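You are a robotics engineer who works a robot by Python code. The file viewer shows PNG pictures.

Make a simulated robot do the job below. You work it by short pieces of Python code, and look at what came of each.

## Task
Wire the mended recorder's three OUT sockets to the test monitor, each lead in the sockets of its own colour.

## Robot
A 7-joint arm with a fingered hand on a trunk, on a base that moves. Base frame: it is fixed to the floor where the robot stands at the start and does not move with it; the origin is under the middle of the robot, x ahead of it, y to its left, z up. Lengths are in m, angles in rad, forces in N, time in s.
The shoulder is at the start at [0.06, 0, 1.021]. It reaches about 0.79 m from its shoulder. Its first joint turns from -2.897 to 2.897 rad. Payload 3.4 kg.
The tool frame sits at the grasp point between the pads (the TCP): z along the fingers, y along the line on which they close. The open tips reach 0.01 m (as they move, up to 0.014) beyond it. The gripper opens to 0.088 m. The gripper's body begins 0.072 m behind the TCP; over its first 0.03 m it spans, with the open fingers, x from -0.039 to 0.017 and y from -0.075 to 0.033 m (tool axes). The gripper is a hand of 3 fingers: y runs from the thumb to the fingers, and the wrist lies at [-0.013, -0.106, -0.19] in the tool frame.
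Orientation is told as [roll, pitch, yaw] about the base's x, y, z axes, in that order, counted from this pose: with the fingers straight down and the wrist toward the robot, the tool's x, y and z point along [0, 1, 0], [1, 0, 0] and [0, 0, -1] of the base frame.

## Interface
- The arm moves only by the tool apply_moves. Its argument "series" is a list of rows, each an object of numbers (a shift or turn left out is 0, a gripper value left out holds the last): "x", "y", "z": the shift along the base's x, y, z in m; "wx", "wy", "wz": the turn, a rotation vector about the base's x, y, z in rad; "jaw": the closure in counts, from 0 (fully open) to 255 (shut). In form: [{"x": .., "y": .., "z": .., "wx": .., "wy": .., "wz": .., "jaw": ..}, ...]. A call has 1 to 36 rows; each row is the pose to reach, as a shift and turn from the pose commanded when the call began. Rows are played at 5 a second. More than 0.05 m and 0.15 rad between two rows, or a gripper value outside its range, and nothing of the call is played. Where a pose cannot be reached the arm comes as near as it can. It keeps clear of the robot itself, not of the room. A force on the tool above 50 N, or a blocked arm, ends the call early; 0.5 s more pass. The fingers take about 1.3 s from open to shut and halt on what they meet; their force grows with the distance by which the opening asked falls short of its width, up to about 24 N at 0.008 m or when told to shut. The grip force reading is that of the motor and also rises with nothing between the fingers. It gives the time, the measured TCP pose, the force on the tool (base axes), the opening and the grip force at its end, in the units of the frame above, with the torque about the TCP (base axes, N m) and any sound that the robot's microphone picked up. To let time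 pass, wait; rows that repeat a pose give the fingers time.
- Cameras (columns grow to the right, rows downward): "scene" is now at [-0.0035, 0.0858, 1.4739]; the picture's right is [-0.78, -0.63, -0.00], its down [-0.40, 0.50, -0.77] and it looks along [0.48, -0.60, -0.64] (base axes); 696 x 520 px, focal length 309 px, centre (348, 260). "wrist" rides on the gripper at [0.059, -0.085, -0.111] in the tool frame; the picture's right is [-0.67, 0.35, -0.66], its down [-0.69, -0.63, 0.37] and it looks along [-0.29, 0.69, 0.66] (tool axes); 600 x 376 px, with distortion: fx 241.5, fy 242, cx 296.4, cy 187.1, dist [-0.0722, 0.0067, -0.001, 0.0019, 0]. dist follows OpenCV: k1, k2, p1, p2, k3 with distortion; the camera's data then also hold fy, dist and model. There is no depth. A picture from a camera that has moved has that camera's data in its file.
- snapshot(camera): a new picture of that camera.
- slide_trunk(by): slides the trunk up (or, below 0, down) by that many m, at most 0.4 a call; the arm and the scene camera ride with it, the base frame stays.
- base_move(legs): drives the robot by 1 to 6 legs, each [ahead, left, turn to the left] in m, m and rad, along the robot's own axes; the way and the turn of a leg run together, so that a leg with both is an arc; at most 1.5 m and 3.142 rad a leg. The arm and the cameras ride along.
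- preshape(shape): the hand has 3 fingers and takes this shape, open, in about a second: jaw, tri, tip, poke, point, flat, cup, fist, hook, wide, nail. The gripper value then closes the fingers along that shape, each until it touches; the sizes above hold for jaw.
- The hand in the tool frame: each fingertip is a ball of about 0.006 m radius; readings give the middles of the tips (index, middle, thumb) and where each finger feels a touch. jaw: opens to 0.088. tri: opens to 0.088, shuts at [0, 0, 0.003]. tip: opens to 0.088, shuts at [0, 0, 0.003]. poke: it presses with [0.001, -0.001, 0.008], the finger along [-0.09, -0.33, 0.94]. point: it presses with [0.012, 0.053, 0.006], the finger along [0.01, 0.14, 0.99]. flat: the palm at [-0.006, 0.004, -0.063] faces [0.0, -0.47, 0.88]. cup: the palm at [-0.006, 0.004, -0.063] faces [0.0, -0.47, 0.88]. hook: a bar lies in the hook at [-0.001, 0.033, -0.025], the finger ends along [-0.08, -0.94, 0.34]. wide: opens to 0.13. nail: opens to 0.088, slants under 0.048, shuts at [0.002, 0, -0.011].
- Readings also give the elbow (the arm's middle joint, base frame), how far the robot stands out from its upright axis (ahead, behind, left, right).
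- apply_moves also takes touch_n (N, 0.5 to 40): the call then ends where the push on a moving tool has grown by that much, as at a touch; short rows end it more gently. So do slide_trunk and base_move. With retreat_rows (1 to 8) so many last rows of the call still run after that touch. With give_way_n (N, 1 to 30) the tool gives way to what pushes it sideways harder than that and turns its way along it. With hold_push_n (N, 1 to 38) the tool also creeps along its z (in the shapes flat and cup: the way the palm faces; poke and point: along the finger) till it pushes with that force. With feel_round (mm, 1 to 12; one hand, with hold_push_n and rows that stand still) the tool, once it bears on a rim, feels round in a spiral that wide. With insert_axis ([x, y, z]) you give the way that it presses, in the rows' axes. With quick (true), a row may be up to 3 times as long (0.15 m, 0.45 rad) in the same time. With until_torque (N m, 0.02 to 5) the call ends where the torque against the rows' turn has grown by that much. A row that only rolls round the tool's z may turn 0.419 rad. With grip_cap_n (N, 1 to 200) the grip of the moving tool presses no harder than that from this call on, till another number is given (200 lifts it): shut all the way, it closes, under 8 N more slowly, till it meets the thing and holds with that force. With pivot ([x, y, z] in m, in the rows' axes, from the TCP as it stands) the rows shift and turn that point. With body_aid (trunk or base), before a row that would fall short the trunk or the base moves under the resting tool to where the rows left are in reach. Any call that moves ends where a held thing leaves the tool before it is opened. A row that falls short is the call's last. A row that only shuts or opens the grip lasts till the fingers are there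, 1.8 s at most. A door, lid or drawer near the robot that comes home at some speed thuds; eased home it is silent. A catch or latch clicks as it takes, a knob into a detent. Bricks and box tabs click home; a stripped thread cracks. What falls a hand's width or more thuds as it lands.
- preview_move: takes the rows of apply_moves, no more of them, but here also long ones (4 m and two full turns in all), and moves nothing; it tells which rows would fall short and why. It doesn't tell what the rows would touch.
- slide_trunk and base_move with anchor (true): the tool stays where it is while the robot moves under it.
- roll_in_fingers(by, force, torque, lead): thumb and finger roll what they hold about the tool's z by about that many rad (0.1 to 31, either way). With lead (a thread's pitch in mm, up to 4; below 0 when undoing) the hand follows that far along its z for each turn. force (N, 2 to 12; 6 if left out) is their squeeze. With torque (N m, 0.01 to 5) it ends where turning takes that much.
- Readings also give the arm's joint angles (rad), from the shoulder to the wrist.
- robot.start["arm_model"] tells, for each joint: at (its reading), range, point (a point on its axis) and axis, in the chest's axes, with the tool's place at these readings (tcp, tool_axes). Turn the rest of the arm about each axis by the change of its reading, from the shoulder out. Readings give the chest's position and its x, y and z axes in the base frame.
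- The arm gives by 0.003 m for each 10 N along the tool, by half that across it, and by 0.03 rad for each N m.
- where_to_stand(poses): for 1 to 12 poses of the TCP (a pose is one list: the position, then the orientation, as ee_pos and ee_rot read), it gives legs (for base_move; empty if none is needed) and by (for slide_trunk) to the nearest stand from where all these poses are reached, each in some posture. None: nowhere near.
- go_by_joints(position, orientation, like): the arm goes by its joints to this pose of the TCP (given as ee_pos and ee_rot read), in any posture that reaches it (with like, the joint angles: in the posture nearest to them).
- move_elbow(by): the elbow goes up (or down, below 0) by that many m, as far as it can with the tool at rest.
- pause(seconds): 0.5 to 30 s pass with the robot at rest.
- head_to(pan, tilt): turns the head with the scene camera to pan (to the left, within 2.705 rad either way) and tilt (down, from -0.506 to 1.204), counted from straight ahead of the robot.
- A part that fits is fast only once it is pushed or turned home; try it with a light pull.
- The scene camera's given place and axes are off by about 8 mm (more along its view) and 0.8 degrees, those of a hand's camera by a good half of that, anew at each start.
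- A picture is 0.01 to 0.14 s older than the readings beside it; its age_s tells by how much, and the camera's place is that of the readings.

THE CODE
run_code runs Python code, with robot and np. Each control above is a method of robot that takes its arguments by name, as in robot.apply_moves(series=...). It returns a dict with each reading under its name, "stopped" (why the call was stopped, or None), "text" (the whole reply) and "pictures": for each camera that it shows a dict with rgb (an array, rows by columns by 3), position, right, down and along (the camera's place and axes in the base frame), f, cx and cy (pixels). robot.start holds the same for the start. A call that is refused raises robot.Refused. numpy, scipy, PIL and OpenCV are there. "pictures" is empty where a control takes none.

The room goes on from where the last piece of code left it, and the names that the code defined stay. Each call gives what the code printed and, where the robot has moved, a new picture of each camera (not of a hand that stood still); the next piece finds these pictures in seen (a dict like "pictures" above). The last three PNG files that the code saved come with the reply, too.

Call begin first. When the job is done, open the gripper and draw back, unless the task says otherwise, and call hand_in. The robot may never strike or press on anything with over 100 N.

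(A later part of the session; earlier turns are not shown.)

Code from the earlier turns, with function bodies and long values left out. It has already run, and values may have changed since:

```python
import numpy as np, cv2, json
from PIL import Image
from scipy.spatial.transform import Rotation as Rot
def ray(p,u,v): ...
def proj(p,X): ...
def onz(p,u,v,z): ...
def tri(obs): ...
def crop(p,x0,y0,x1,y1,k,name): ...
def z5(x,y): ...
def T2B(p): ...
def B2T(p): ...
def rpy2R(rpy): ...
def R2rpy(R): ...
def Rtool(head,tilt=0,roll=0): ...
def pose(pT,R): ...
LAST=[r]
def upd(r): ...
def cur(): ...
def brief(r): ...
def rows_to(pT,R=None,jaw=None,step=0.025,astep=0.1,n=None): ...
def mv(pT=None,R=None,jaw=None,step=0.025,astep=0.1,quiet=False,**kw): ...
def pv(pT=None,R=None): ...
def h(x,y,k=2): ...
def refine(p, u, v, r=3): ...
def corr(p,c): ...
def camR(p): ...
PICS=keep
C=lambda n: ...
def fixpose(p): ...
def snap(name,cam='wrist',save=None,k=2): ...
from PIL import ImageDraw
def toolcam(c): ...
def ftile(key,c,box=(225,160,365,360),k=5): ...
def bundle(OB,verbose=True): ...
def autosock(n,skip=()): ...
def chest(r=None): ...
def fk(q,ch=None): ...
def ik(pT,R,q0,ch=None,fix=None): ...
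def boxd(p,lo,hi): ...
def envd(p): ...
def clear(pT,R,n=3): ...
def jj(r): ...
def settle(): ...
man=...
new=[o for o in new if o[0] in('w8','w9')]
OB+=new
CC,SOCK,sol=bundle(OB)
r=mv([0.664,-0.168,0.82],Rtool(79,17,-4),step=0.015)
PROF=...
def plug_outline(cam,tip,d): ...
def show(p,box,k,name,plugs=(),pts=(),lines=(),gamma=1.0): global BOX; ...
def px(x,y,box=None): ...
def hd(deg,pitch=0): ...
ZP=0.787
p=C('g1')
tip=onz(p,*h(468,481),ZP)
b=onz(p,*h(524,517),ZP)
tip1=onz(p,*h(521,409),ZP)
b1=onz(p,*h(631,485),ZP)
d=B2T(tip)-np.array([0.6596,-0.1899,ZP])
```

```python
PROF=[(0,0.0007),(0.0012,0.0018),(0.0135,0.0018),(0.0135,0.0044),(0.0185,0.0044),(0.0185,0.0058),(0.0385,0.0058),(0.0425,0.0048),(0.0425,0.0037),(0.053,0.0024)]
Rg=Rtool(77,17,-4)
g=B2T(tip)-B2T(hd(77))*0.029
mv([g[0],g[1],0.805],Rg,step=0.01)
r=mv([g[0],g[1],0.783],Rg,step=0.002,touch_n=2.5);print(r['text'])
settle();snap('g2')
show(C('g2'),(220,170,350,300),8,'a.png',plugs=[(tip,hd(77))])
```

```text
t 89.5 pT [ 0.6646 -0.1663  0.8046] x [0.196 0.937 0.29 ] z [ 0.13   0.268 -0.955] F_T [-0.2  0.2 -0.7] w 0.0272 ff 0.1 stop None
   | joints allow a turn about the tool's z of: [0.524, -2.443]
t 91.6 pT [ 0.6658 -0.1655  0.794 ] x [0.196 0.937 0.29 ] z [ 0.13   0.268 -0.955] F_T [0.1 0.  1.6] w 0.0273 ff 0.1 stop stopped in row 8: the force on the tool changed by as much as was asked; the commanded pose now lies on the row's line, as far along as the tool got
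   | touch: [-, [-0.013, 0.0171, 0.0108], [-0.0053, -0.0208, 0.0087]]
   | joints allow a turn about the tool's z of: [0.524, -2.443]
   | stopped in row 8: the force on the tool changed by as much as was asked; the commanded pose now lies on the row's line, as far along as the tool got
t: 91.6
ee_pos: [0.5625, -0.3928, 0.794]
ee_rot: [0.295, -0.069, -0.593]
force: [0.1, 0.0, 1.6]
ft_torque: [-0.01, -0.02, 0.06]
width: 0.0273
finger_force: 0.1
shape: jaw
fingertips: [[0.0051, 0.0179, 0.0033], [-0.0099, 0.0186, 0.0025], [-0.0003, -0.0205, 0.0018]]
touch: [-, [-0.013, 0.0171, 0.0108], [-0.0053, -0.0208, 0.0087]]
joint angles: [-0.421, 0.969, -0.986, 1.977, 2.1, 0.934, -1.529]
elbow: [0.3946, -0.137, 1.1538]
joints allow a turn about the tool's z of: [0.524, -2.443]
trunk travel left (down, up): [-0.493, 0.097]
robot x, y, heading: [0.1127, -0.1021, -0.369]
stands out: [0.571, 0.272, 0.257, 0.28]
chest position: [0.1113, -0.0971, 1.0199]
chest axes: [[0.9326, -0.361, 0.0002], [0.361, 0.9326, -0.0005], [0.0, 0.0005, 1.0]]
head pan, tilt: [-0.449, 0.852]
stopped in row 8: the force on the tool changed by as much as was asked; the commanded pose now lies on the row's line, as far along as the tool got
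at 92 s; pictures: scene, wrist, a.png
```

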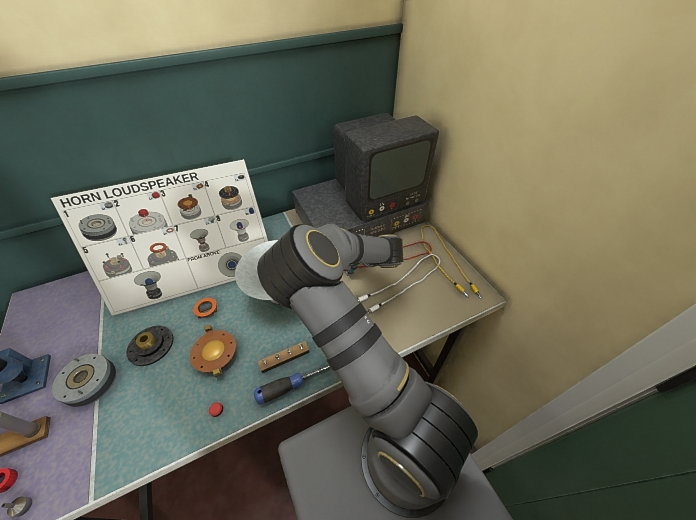

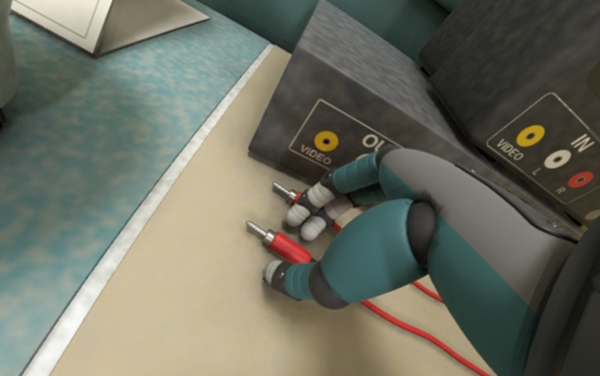

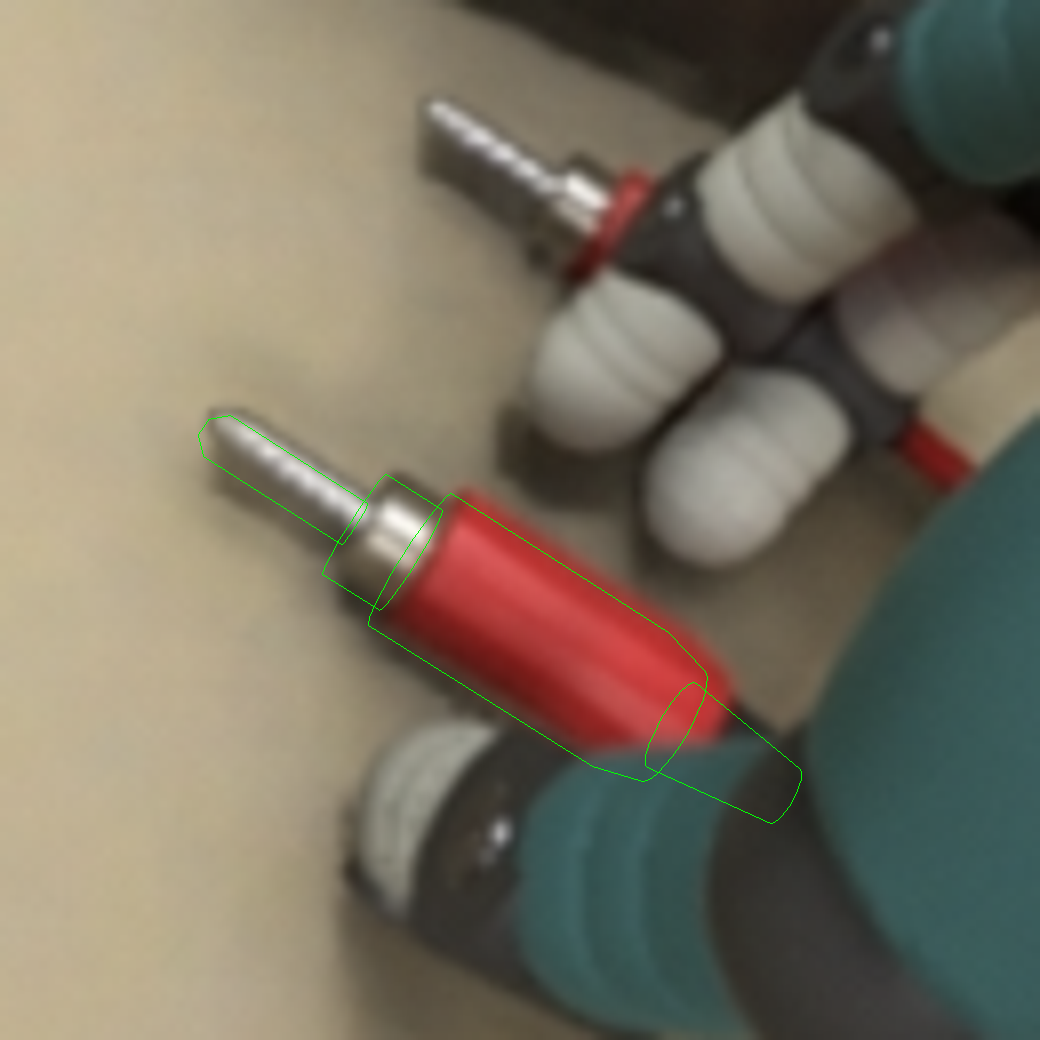

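```python
def touchinfo(r):
    print('tips',r['fingertips'],'touch',r.get('touch'),'mean',None if 'mean force' not in r else B2T(r['mean force']).round(1))
def rel(dT=(0,0,0),n=1,jaw=None,hold=0,quiet=False,w=(0,0,0),**kw):
    d=T2B(dT);wv=T2B(w);rows=[]
    for i in list(range(1,n+1))+[n]*hold:
        f=i/n;row=dict(zip(['x','y','z','wx','wy','wz'],map(float,list(d*f)+list(wv*f))))
        if jaw is not None: row['jaw']=jaw
        rows.append(row)
    r=upd(robot.apply_moves(series=rows,**kw))
    if not quiet or r['stopped']: brief(r);touchinfo(r)
    return r
r=rel(B2T(hd(77))*-0.001+np.array([0.0008,0,0]),jaw=205,hold=2)
r=rel((0,0,-0.002),n=2,hold=3)
```

```text
t 93.6 pT [ 0.6641 -0.1667  0.7938] x [0.195 0.937 0.289] z [ 0.131  0.267 -0.955] F_T [-0.7  0.9  1.3] w 0.0178 ff 0.1 stop stopped in row 3: the held thing left the tool; the commanded pose is now the measured one
   | mean force: [0.11, -0.15, 1.05]
   | touch: [-, [-0.013, 0.0119, 0.0088], -]
   | joints allow a turn about the tool's z of: [0.524, -2.443]
   | stopped in row 3: the held thing left the tool; the commanded pose is now the measured one
tips [[0.0049, 0.015, 0.0036], [-0.0094, 0.0146, 0.0029], [0.0003, -0.015, 0.0019]] touch [None, [-0.013, 0.0119, 0.0088], None] mean [ 0.2 -0.1  1. ]
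t 94.7 pT [ 0.664  -0.1669  0.7938] x [0.197 0.937 0.29 ] z [ 0.135  0.267 -0.954] F_T [-0.  -0.8  5. ] w 0.0181 ff 0.1 stop None
   | mean force: [0.31, -0.25, 5.32]
   | touch: [-, [-0.0131, 0.0122, 0.0086], -]
   | joints allow a turn about the tool's z of: [0.524, -2.443]
tips [[0.0049, 0.015, 0.0036], [-0.0094, 0.0146, 0.0029], [0.0003, -0.015, 0.0019]] touch [None, [-0.0131, 0.0122, 0.0086], None] mean [ 0.4 -0.1  5.3]
at 95 s; pictures: scene, wrist
```

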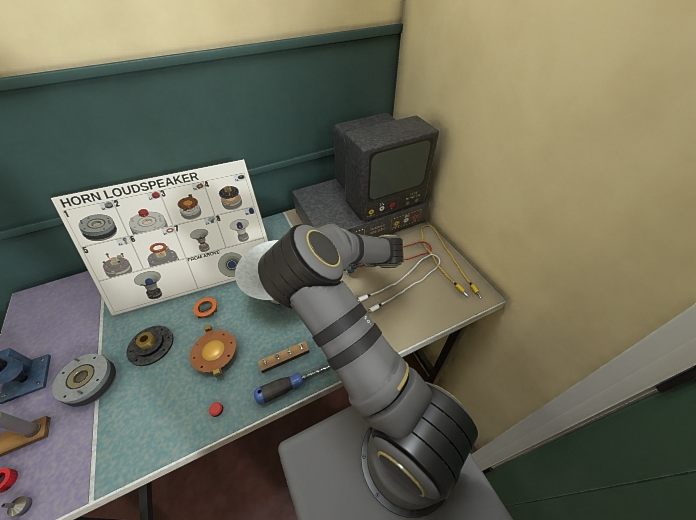

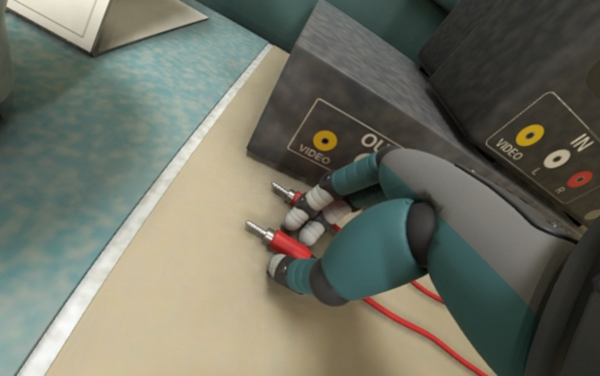

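```python
r=rel((0,0,0.0013),hold=1)
r=rel((0,0,0),jaw=255,hold=3,grip_cap_n=12)
settle();snap('g3');show(C('g3'),(220,170,350,300),8,'a.png',plugs=[(tip,hd(77))])
```

```text
t 95.2 pT [ 0.6638 -0.1669  0.7938] x [0.197 0.936 0.291] z [ 0.132  0.269 -0.954] F_T [-0.3 -0.1  3. ] w 0.0185 ff 0.0 stop None
   | touch: [-, [-0.0129, 0.0128, 0.0088], -]
   | joints allow a turn about the tool's z of: [0.524, -2.443]
tips [[0.0049, 0.015, 0.0036], [-0.0094, 0.0146, 0.0029], [0.0003, -0.015, 0.0019]] touch [None, [-0.0129, 0.0128, 0.0088], None] mean None
t 96.6 pT [ 0.6662 -0.1678  0.7943] x [0.195 0.936 0.294] z [ 0.137  0.271 -0.953] F_T [ 2.5 -0.4  7.5] w 0.0017 ff 5.2 stop None
   | mean force: [1.84, -1.58, 5.81]
   | touch: [[0.0033, 0.0039, 0.0059], [-0.0103, 0.006, 0.0048], [-0.0012, -0.0049, 0.0055]]
   | joints allow a turn about the tool's z of: [0.524, -2.443]
tips [[0.005, 0.0065, 0.004], [-0.0096, 0.0104, 0.0046], [-0.0002, -0.0086, 0.003]] touch [[0.0033, 0.0039, 0.0059], [-0.0103, 0.006, 0.0048], [-0.0012, -0.0049, 0.0055]] mean [ 2.3 -0.8  5.8]
at 97 s; pictures: scene, wrist, a.png
```

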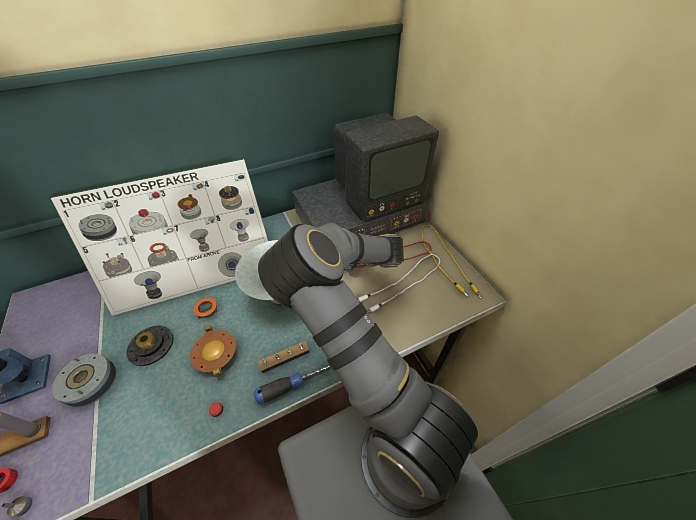

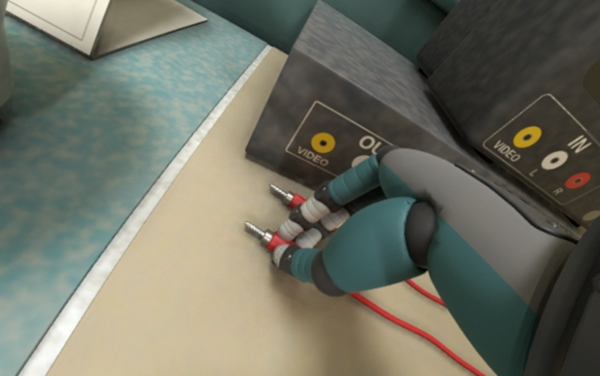

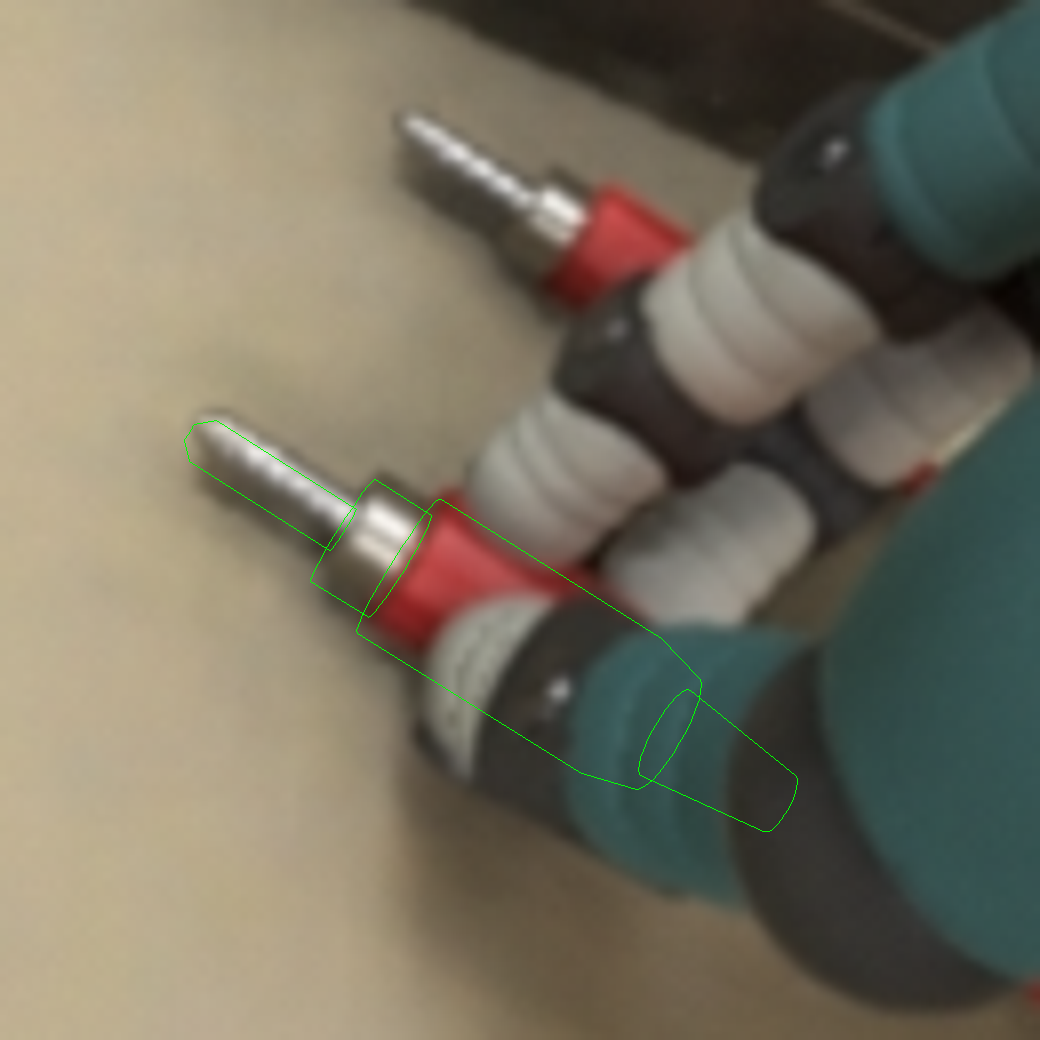

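```python
r=rel((0,0,0),jaw=205,hold=2)
r=rel((0,0,0.004),hold=1)
for t,ro in [(9,-3),(9,-22),(9,-27)]:
    print(t,ro,[clear(SOCK[k]-[0.015,0,0],Rtool(-1,t,ro),3) for k in('mR','oR','oY')])
Rg=Rtool(77,9,-3)
r=mv([0.6657,-0.1670,0.798],Rg,astep=0.04)
r=mv([0.6657,-0.1670,0.785],Rg,step=0.0015,touch_n=2.0);touchinfo(r)
settle();snap('g2');show(C('g2'),(220,170,350,300),8,'a.png',plugs=[(tip,hd(77))])
```

```text
t 99.6 pT [ 0.6662 -0.1687  0.7964] x [0.196 0.936 0.294] z [ 0.135  0.271 -0.953] F_T [ 0.3 -0.6  0.6] w 0.0185 ff 0.1 stop None
   | mean force: [-0.17, -0.31, 0.84]
   | joints allow a turn about the tool's z of: [0.524, -2.443]
tips [[0.0045, 0.0149, 0.0041], [-0.0096, 0.0152, 0.0032], [0.0007, -0.0162, 0.0015]] touch None mean [-0.  -0.4  0.8]
t 100.1 pT [ 0.6662 -0.1681  0.7971] x [0.196 0.936 0.294] z [ 0.135  0.271 -0.953] F_T [0.5 0.5 0.7] w 0.0185 ff 0.1 stop None
   | joints allow a turn about the tool's z of: [0.524, -2.443]
tips [[0.0045, 0.0149, 0.0041], [-0.0096, 0.0152, 0.0032], [0.0007, -0.0162, 0.0015]] touch None mean None
9 -3 [[(-0.0264, 0, 'mon'), (-0.0021, 1, 'mon'), (0.0001, 10, 'mon')], [(0.0017, 10, 'rec'), (0.0017, 12, 'rec'), (0.002, 8, 'rec')], [(0.0007, 10, 'rec'), (0.0007, 12, 'rec'), (0.001, 8, 'rec')]]
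9 -22 [[(-0.0001, 12, 'mon'), (-0.0, 10, 'mon'), (0.0001, 8, 'mon')], [(-0.0019, 1, 'horn'), (0.0014, 12, 'rec'), (0.0016, 10, 'rec')], [(-0.0228, 2, 'horn'), (-0.0119, 1, 'card'), (-0.0023, 1, 'horn')]]
9 -27 [[(-0.0002, 12, 'mon'), (0.0, 8, 'mon'), (-0.0, 10, 'mon')], [(-0.0172, 1, 'horn'), (0.0014, 12, 'rec'), (0.0015, 10, 'rec')], [(-0.0326, 2, 'horn'), (-0.0174, 1, 'horn'), (-0.0121, 1, 'card')]]
t 101.4 pT [ 0.6653 -0.1674  0.7984] x [0.215 0.965 0.152] z [ 0.081  0.138 -0.987] F_T [0. 0. 0.] w 0.0185 ff 0.1 stop None
   | joints allow a turn about the tool's z of: [0.524, -2.618]
t 103.2 pT [ 0.6662 -0.1656  0.7937] x [0.214 0.965 0.153] z [ 0.082  0.139 -0.987] F_T [0.8 0.5 1.2] w 0.0184 ff 0.1 stop stopped in row 6: the force on the tool changed by as much as was asked; the commanded pose now lies on the row's line, as far along as the tool got
   | touch: [-, [-0.0132, 0.013, 0.0105], -]
   | joints allow a turn about the tool's z of: [0.524, -2.618]
   | stopped in row 6: the force on the tool changed by as much as was asked; the commanded pose now lies on the row's line, as far along as the tool got
tips [[0.0045, 0.0149, 0.0041], [-0.0098, 0.0153, 0.0028], [-0.0005, -0.0147, 0.0017]] touch [None, [-0.0132, 0.013, 0.0105], None] mean None
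at 104 s; pictures: scene, wrist, a.png
```

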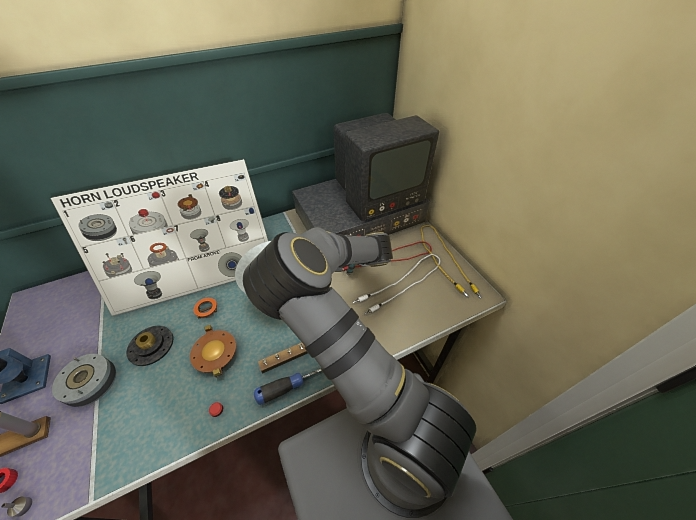

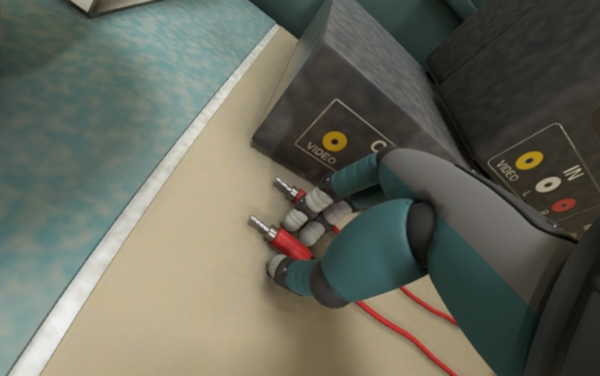

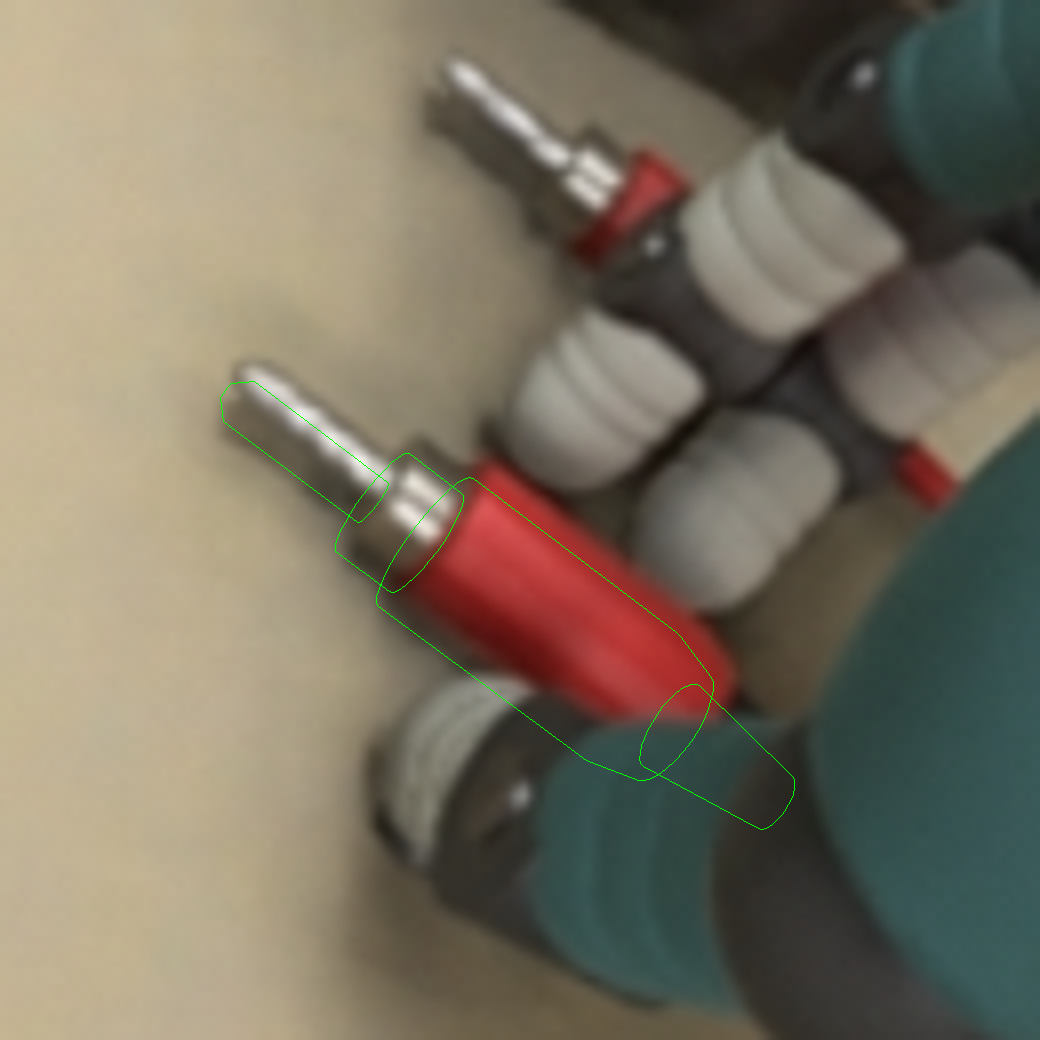

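```python
r=rel((0,0,0),w=B2T(hd(77))*np.radians(-3),hold=1)
r=rel((0,0,-0.001),hold=2)
r=rel((0,0,0),jaw=255,hold=3,grip_cap_n=15)
settle();snap('g3');show(C('g3'),(220,170,350,300),8,'a.png')
```

```text
t 104.8 pT [ 0.6657 -0.167   0.794 ] x [0.207 0.965 0.159] z [ 0.136  0.133 -0.982] F_T [-1.3  1.1  4.9] w 0.0151 ff 0.0 stop None
   | touch: [-, -, [-0.0054, -0.0167, 0.0103]]
   | joints allow a turn about the tool's z of: [0.524, -2.443]
tips [[0.0045, 0.0149, 0.0041], [-0.0095, 0.0148, 0.0039], [-0.0007, -0.0152, 0.0021]] touch [None, None, [-0.0054, -0.0167, 0.0103]] mean None
t 105.7 pT [ 0.6648 -0.1666  0.7943] x [0.207 0.965 0.158] z [ 0.134  0.132 -0.982] F_T [-1.3 -1.4  6.2] w 0.0159 ff 0.0 stop None
   | mean force: [-1.63, -0.06, 6.74]
   | touch: [-, -, [-0.0068, -0.016, 0.0094]]
   | joints allow a turn about the tool's z of: [0.524, -2.443]
tips [[0.0045, 0.0149, 0.0041], [-0.0095, 0.0148, 0.0039], [-0.0012, -0.0154, 0.0024]] touch [None, None, [-0.0068, -0.016, 0.0094]] mean [-1.5 -0.6  6.7]
t 107.4 pT [ 0.6647 -0.1663  0.794 ] x [0.209 0.965 0.159] z [ 0.133  0.133 -0.982] F_T [-2.5  0.6  5.3] w 0.0065 ff 5.3 stop None
   | mean force: [-2.1, 1.06, 6.74]
   | touch: [[0.0043, 0.0035, 0.0037], [-0.0097, 0.0027, 0.0046], [-0.0011, -0.0088, 0.0048]]
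   | joints allow a turn about the tool's z of: [0.524, -2.443]
tips [[0.0042, 0.0062, 0.0025], [-0.0082, 0.0083, 0.0029], [-0.0005, -0.0118, 0.0017]] touch [[0.0043, 0.0035, 0.0037], [-0.0097, 0.0027, 0.0046], [-0.0011, -0.0088, 0.0048]] mean [-2.3  0.2  6.7]
at 108 s; pictures: scene, wrist, a.png
```

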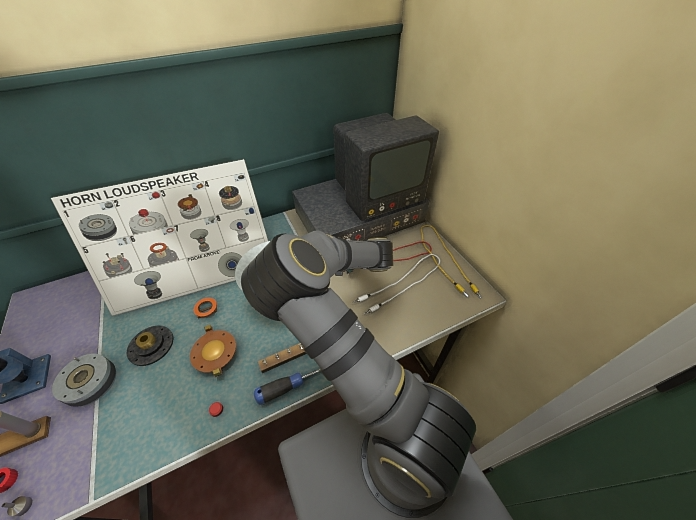

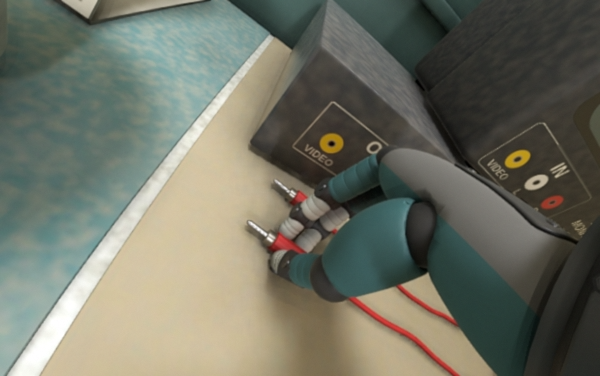

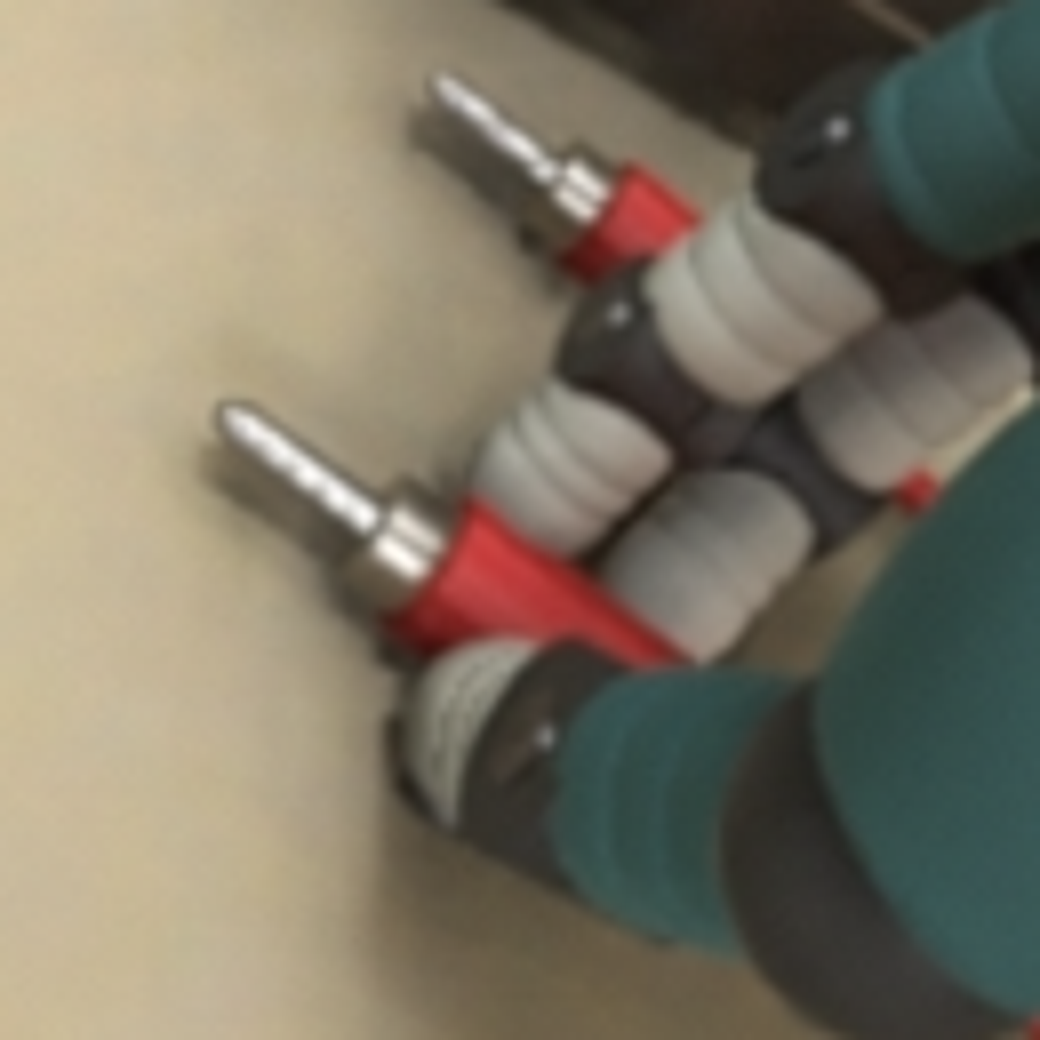

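```python
r=rel((0,0,0.004),n=3,hold=2)
r=rel((0,0,0.012),n=4,hold=2)
settle();snap('g4');show(C('g4'),(220,170,350,300),8,'a.png')
```

```text
t 109.0 pT [ 0.6651 -0.1661  0.7952] x [0.209 0.965 0.159] z [ 0.133  0.133 -0.982] F_T [-0.  -0.2  0. ] w 0.0068 ff 5.4 stop None
   | mean force: [-0.08, -0.03, 0.12]
   | touch: [[0.0052, 0.0035, 0.0036], [-0.0103, 0.0038, 0.005], [-0.0014, -0.0077, 0.0054]]
   | joints allow a turn about the tool's z of: [0.524, -2.443]
tips [[0.0051, 0.0069, 0.0031], [-0.0082, 0.0083, 0.0029], [-0.0014, -0.0119, 0.0018]] touch [[0.0052, 0.0035, 0.0036], [-0.0103, 0.0038, 0.005], [-0.0014, -0.0077, 0.0054]] mean [-0.1 -0.1  0.1]
t 110.4 pT [ 0.6645 -0.1664  0.8072] x [0.209 0.965 0.159] z [ 0.133  0.133 -0.982] F_T [-0.9  0.2 -0.3] w 0.0068 ff 5.0 stop None
   | mean force: [-0.03, -0.23, -0.12]
   | touch: [[0.006, 0.0031, 0.0041], [-0.0093, 0.0039, 0.0053], [-0.0007, -0.0074, 0.0053]]
   | joints allow a turn about the tool's z of: [0.524, -2.443]
tips [[0.0051, 0.0069, 0.0031], [-0.0082, 0.0083, 0.0029], [-0.0014, -0.0119, 0.0018]] touch [[0.006, 0.0031, 0.0041], [-0.0093, 0.0039, 0.0053], [-0.0007, -0.0074, 0.0053]] mean [ 0.1 -0.2 -0.1]
at 111 s; pictures: scene, wrist, a.png
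```

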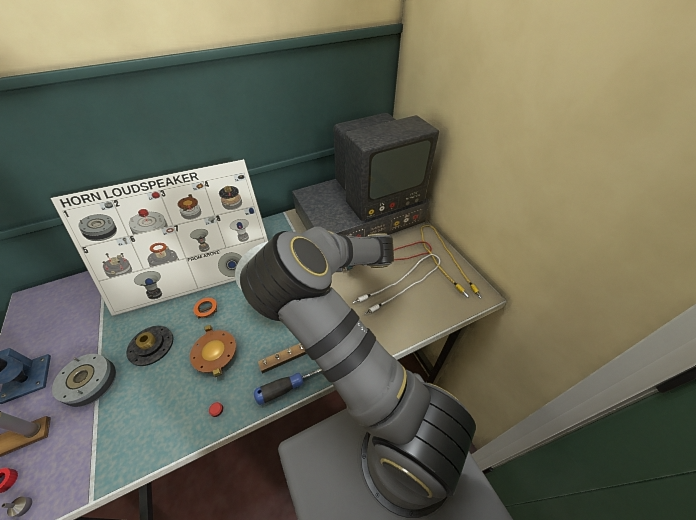

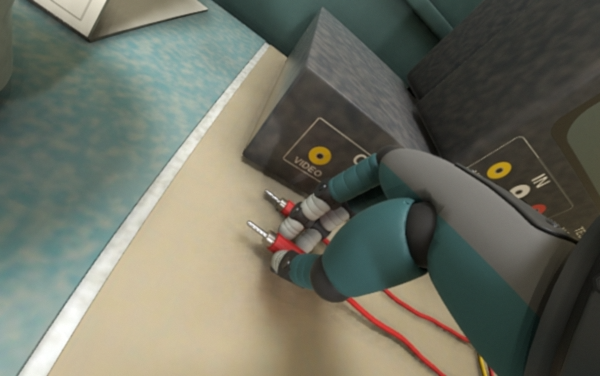

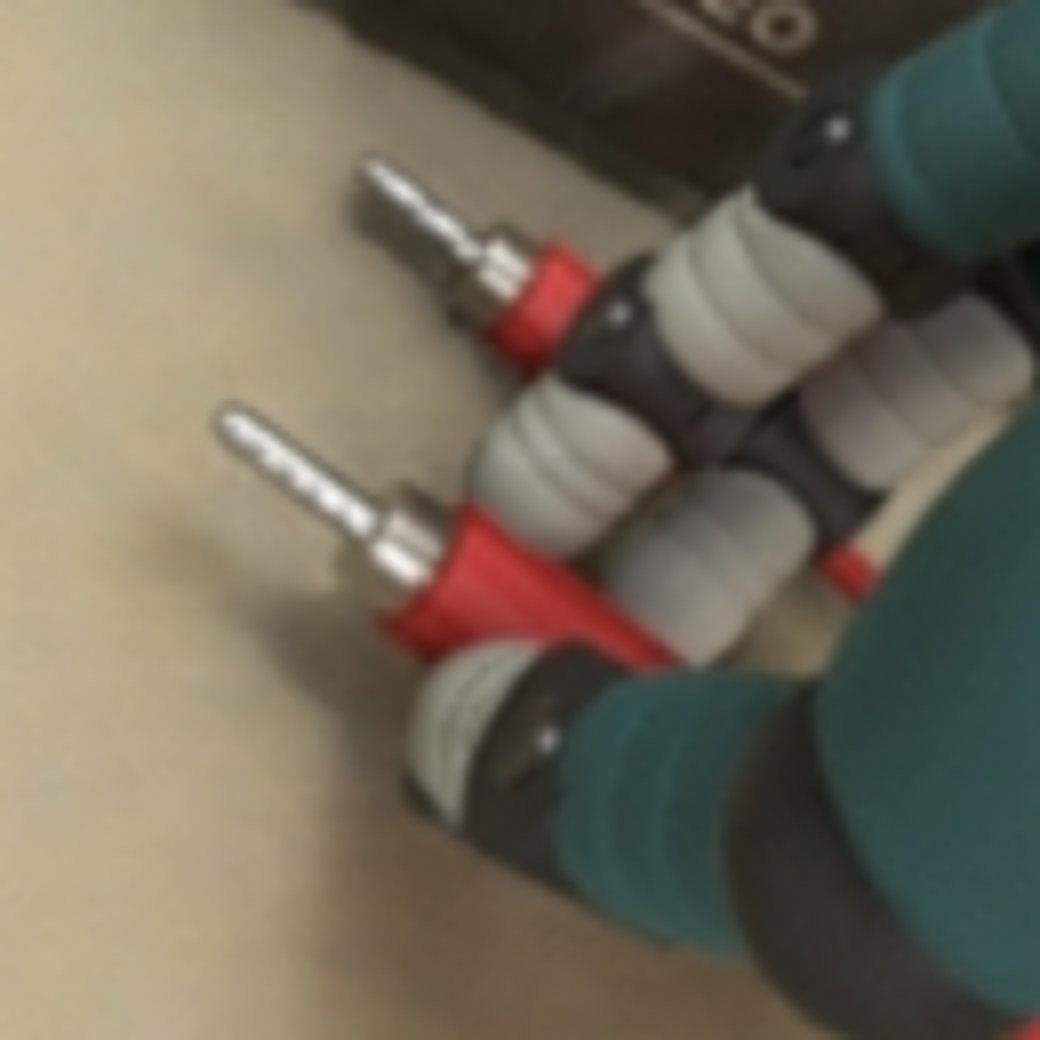

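```python
r=rel((0,0,-0.008),n=2,hold=1,quiet=True)
r=rel((0,0,0),jaw=255,hold=5,grip_cap_n=200)
settle();snap('g5')
TC=toolcam(CC)
def ony(u,v,y):
    o,d=ray(TC,u,v);return o+d*(y-o[1])/d[1]
show(C('g5'),(220,170,350,300),8,'a.png')
for y in (-0.001,-0.002,-0.003,-0.004):
    a=ony(*px(217,408),y);b=ony(*px(440,575),y);print(y,a,b,np.linalg.norm(a-b))
```

```text
t 113.0 pT [ 0.6651 -0.1669  0.7992] x [0.209 0.965 0.159] z [ 0.133  0.133 -0.982] F_T [0.5 0.7 0.2] w 0.0071 ff 5.1 stop None
   | mean force: [0.11, 0.0, -0.16]
   | touch: [[0.0048, 0.002, 0.0048], [-0.0087, 0.0039, 0.0041], [-0.0012, -0.0084, 0.0035]]
   | joints allow a turn about the tool's z of: [0.524, -2.443]
tips [[0.0052, 0.0058, 0.0032], [-0.0082, 0.0083, 0.0029], [-0.0014, -0.0119, 0.0018]] touch [[0.0048, 0.002, 0.0048], [-0.0087, 0.0039, 0.0041], [-0.0012, -0.0084, 0.0035]] mean [ 0.1  0.  -0.2]
-0.001 [ 0.0271 -0.001   0.0124] [ 0.0064 -0.001   0.0091] 0.02096051849871581
-0.002 [ 0.0276 -0.002   0.0109] [ 0.0072 -0.002   0.0076] 0.020682023188061827
-0.003 [ 0.0281 -0.003   0.0093] [ 0.0079 -0.003   0.0061] 0.020403527877407835
-0.004 [ 0.0285 -0.004   0.0077] [ 0.0086 -0.004   0.0045] 0.020125032566753853
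at 114 s; pictures: scene, wrist, a.png
```

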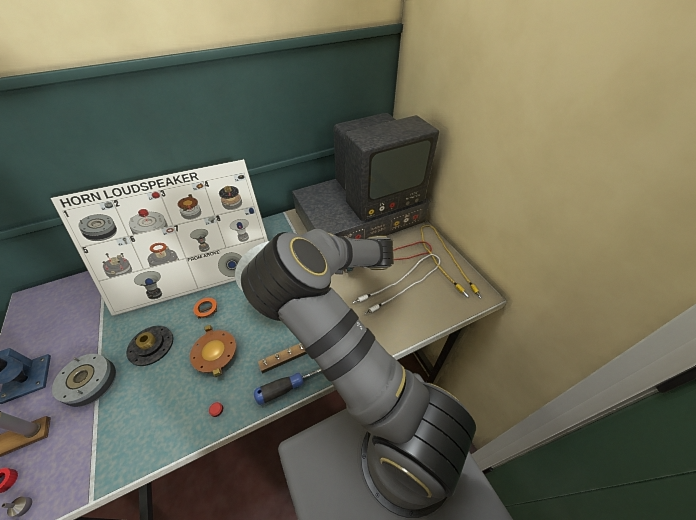

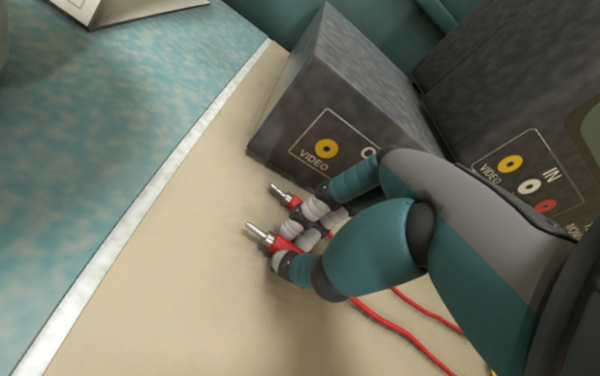

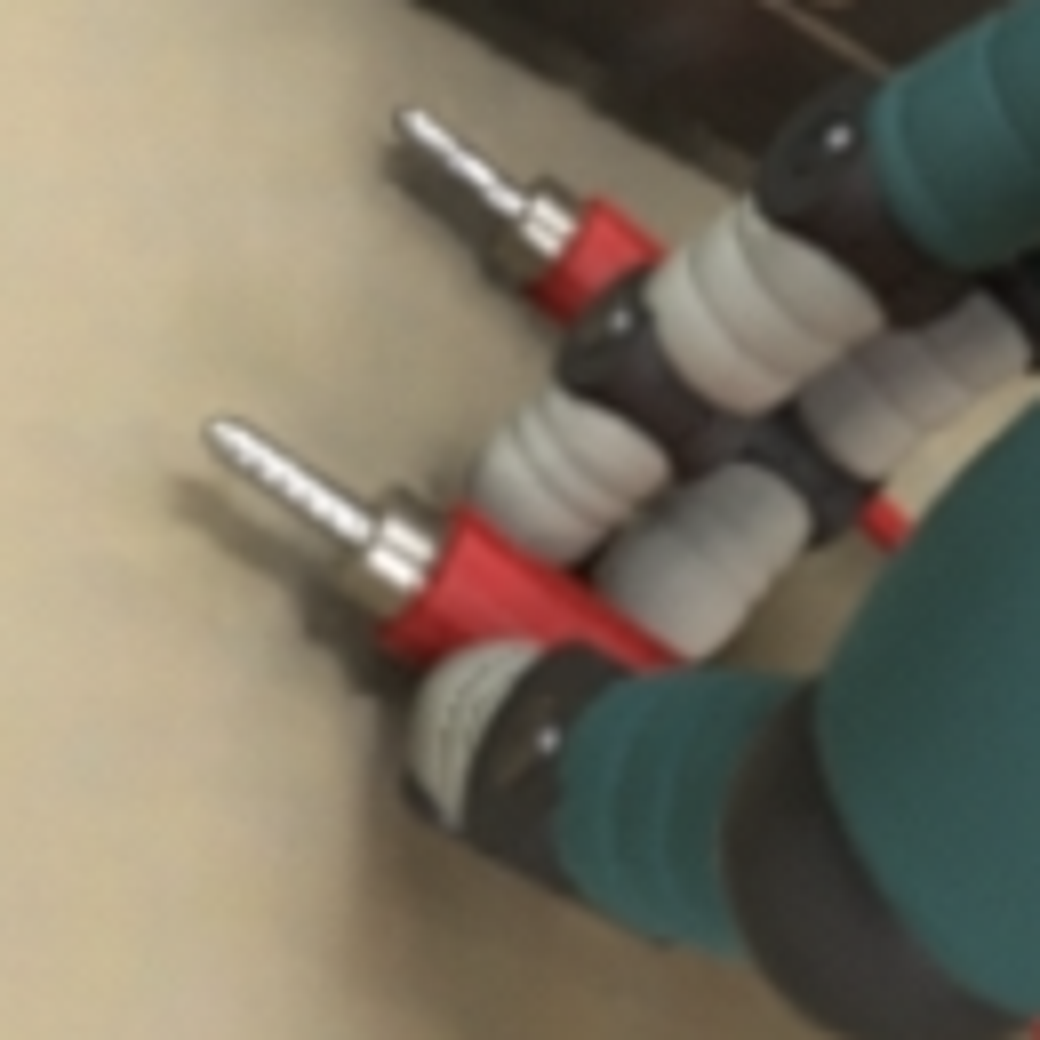

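```python
ims=[]
for i in range(3):
    r=upd(robot.pause(seconds=2));brief(r);touchinfo(r)
    snap('t');ims.append(np.array(show(C('t'),(235,200,325,280),5,None)))
Image.fromarray(np.hstack(ims)).save('a.png')
```

```text
t 115.5 pT [ 0.6651 -0.1669  0.7992] x [0.209 0.965 0.159] z [ 0.133  0.133 -0.982] F_T [-0.3  0.2  0.1] w 0.0071 ff 5.2 stop None
   | mean force: [0.06, 0.0, -0.28]
   | touch: [[0.0051, 0.0027, 0.0048], [-0.0096, 0.0041, 0.0036], [-0.001, -0.0081, 0.004]]
tips [[0.0052, 0.0058, 0.0032], [-0.0082, 0.0083, 0.0029], [-0.0014, -0.0119, 0.0018]] touch [[0.0051, 0.0027, 0.0048], [-0.0096, 0.0041, 0.0036], [-0.001, -0.0081, 0.004]] mean [ 0.1  0.  -0.3]
t 117.5 pT [ 0.6651 -0.1669  0.7992] x [0.209 0.965 0.159] z [ 0.133  0.133 -0.982] F_T [0.3 0.  0. ] w 0.0051 ff 4.7 stop None
   | mean force: [0.1, 0.26, -0.16]
   | touch: [[0.0037, 0.0032, 0.0035], [-0.0084, 0.0031, 0.0051], [-0.0012, -0.0079, 0.0049]]
tips [[0.0035, 0.0063, 0.0032], [-0.0082, 0.0083, 0.0029], [-0.0003, -0.0121, 0.0031]] touch [[0.0037, 0.0032, 0.0035], [-0.0084, 0.0031, 0.0051], [-0.0012, -0.0079, 0.0049]] mean [ 0.   0.3 -0.2]
t 119.5 pT [ 0.6651 -0.1669  0.7992] x [0.209 0.965 0.159] z [ 0.133  0.133 -0.982] F_T [ 0.2  0.8 -0.4] w 0.0051 ff 5.0 stop None
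   | mean force: [0.14, 0.14, -0.01]
   | touch: [[0.0045, 0.0014, 0.005], [-0.0097, 0.0025, 0.0053], [-0.0005, -0.008, 0.0055]]
tips [[0.0035, 0.0063, 0.0032], [-0.0082, 0.0083, 0.0029], [-0.0003, -0.0121, 0.0031]] touch [[0.0045, 0.0014, 0.005], [-0.0097, 0.0025, 0.0053], [-0.0005, -0.008, 0.0055]] mean [ 0.1  0.2 -0. ]
at 120 s; pictures: scene, wrist, a.png
```

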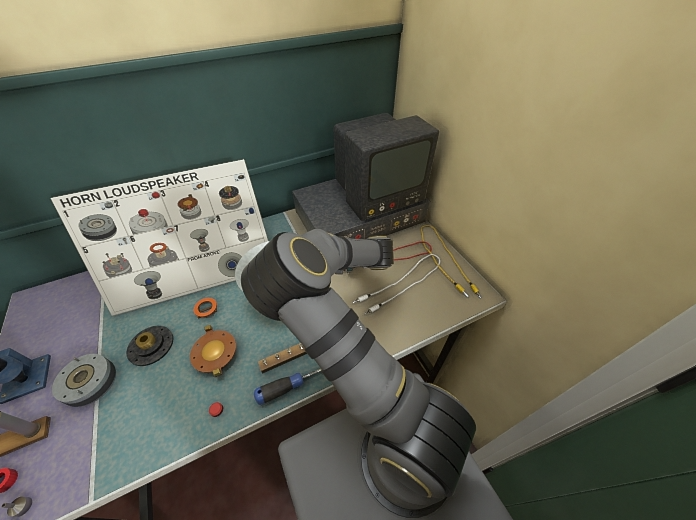

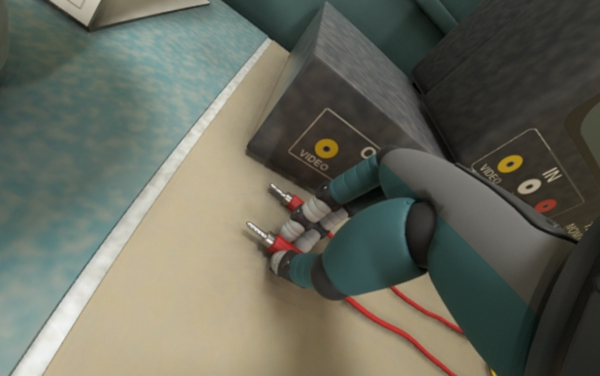

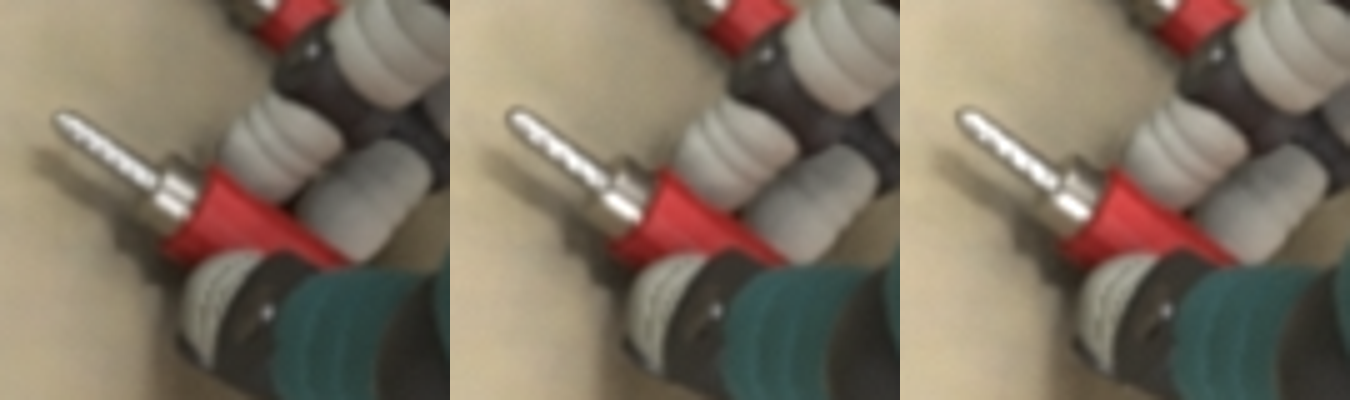

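```python
r=rel((0,0,-0.0045),n=3,hold=1,quiet=True)
r=rel((0,0,0),jaw=200,hold=2)
r=rel((-0.004,0,0.05),n=5,quiet=True)
r=upd(robot.preshape(shape='nail'))
r=rel(jaw=185,hold=3)
Rg=Rtool(77,25,0)
def tipmid(): 
    f=np.array(LAST[0]['fingertips']);return (f[0]+f[2])/2
NM=np.array([0.0015,0,-0.011])
def tcp_for(XT,R,off): return np.array(XT)-B2T(R@off)
r=mv(tcp_for([0.665,-0.168,0.815],Rg,NM),Rg);settle();snap('g1')
print(clear(tcp_for([0.665,-0.168,0.788],Rg,NM),Rg))
show(C('g1'),(220,170,350,300),8,'a.png')
```

```text
t 122.0 pT [ 0.6675 -0.1657  0.7949] x [0.209 0.965 0.159] z [ 0.133  0.133 -0.982] F_T [-0.2 -0.5  0.8] w 0.0168 ff 0.0 stop None
   | mean force: [-0.34, -0.01, 0.08]
   | joints allow a turn about the tool's z of: [0.524, -2.443]
tips [[0.0054, 0.0154, 0.0035], [-0.0101, 0.0146, 0.0038], [0.0, -0.0167, 0.0039]] touch None mean [-0.3 -0.1  0.1]
t 126.6 pT [ 0.661  -0.1673  0.8447] x [0.209 0.965 0.159] z [ 0.133  0.133 -0.982] F_T [ 0.7  0.3 -0.1] w 0.025 ff 0.1 stop None
   | mean force: [0.14, 0.02, 0.06]
   | joints allow a turn about the tool's z of: [0.524, -2.618]
tips [[0.0016, 0.0179, -0.0105], [-0.0082, -0.0035, -0.0389], [0.0011, -0.0192, -0.0112]] touch None mean [0.1 0.1 0.1]
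t 127.8 pT [ 0.6652 -0.1638  0.8036] x [0.202 0.884 0.421] z [ 0.094  0.41  -0.907] F_T [ 0.1  0.4 -0.5] w 0.025 ff 0.0 stop None
   | joints allow a turn about the tool's z of: [2.618, -2.094]
[(0.0035, 11, 'table'), (0.0067, 10, 'table'), (0.0203, 9, 'table')]
at 128 s; pictures: scene, wrist, a.png
```

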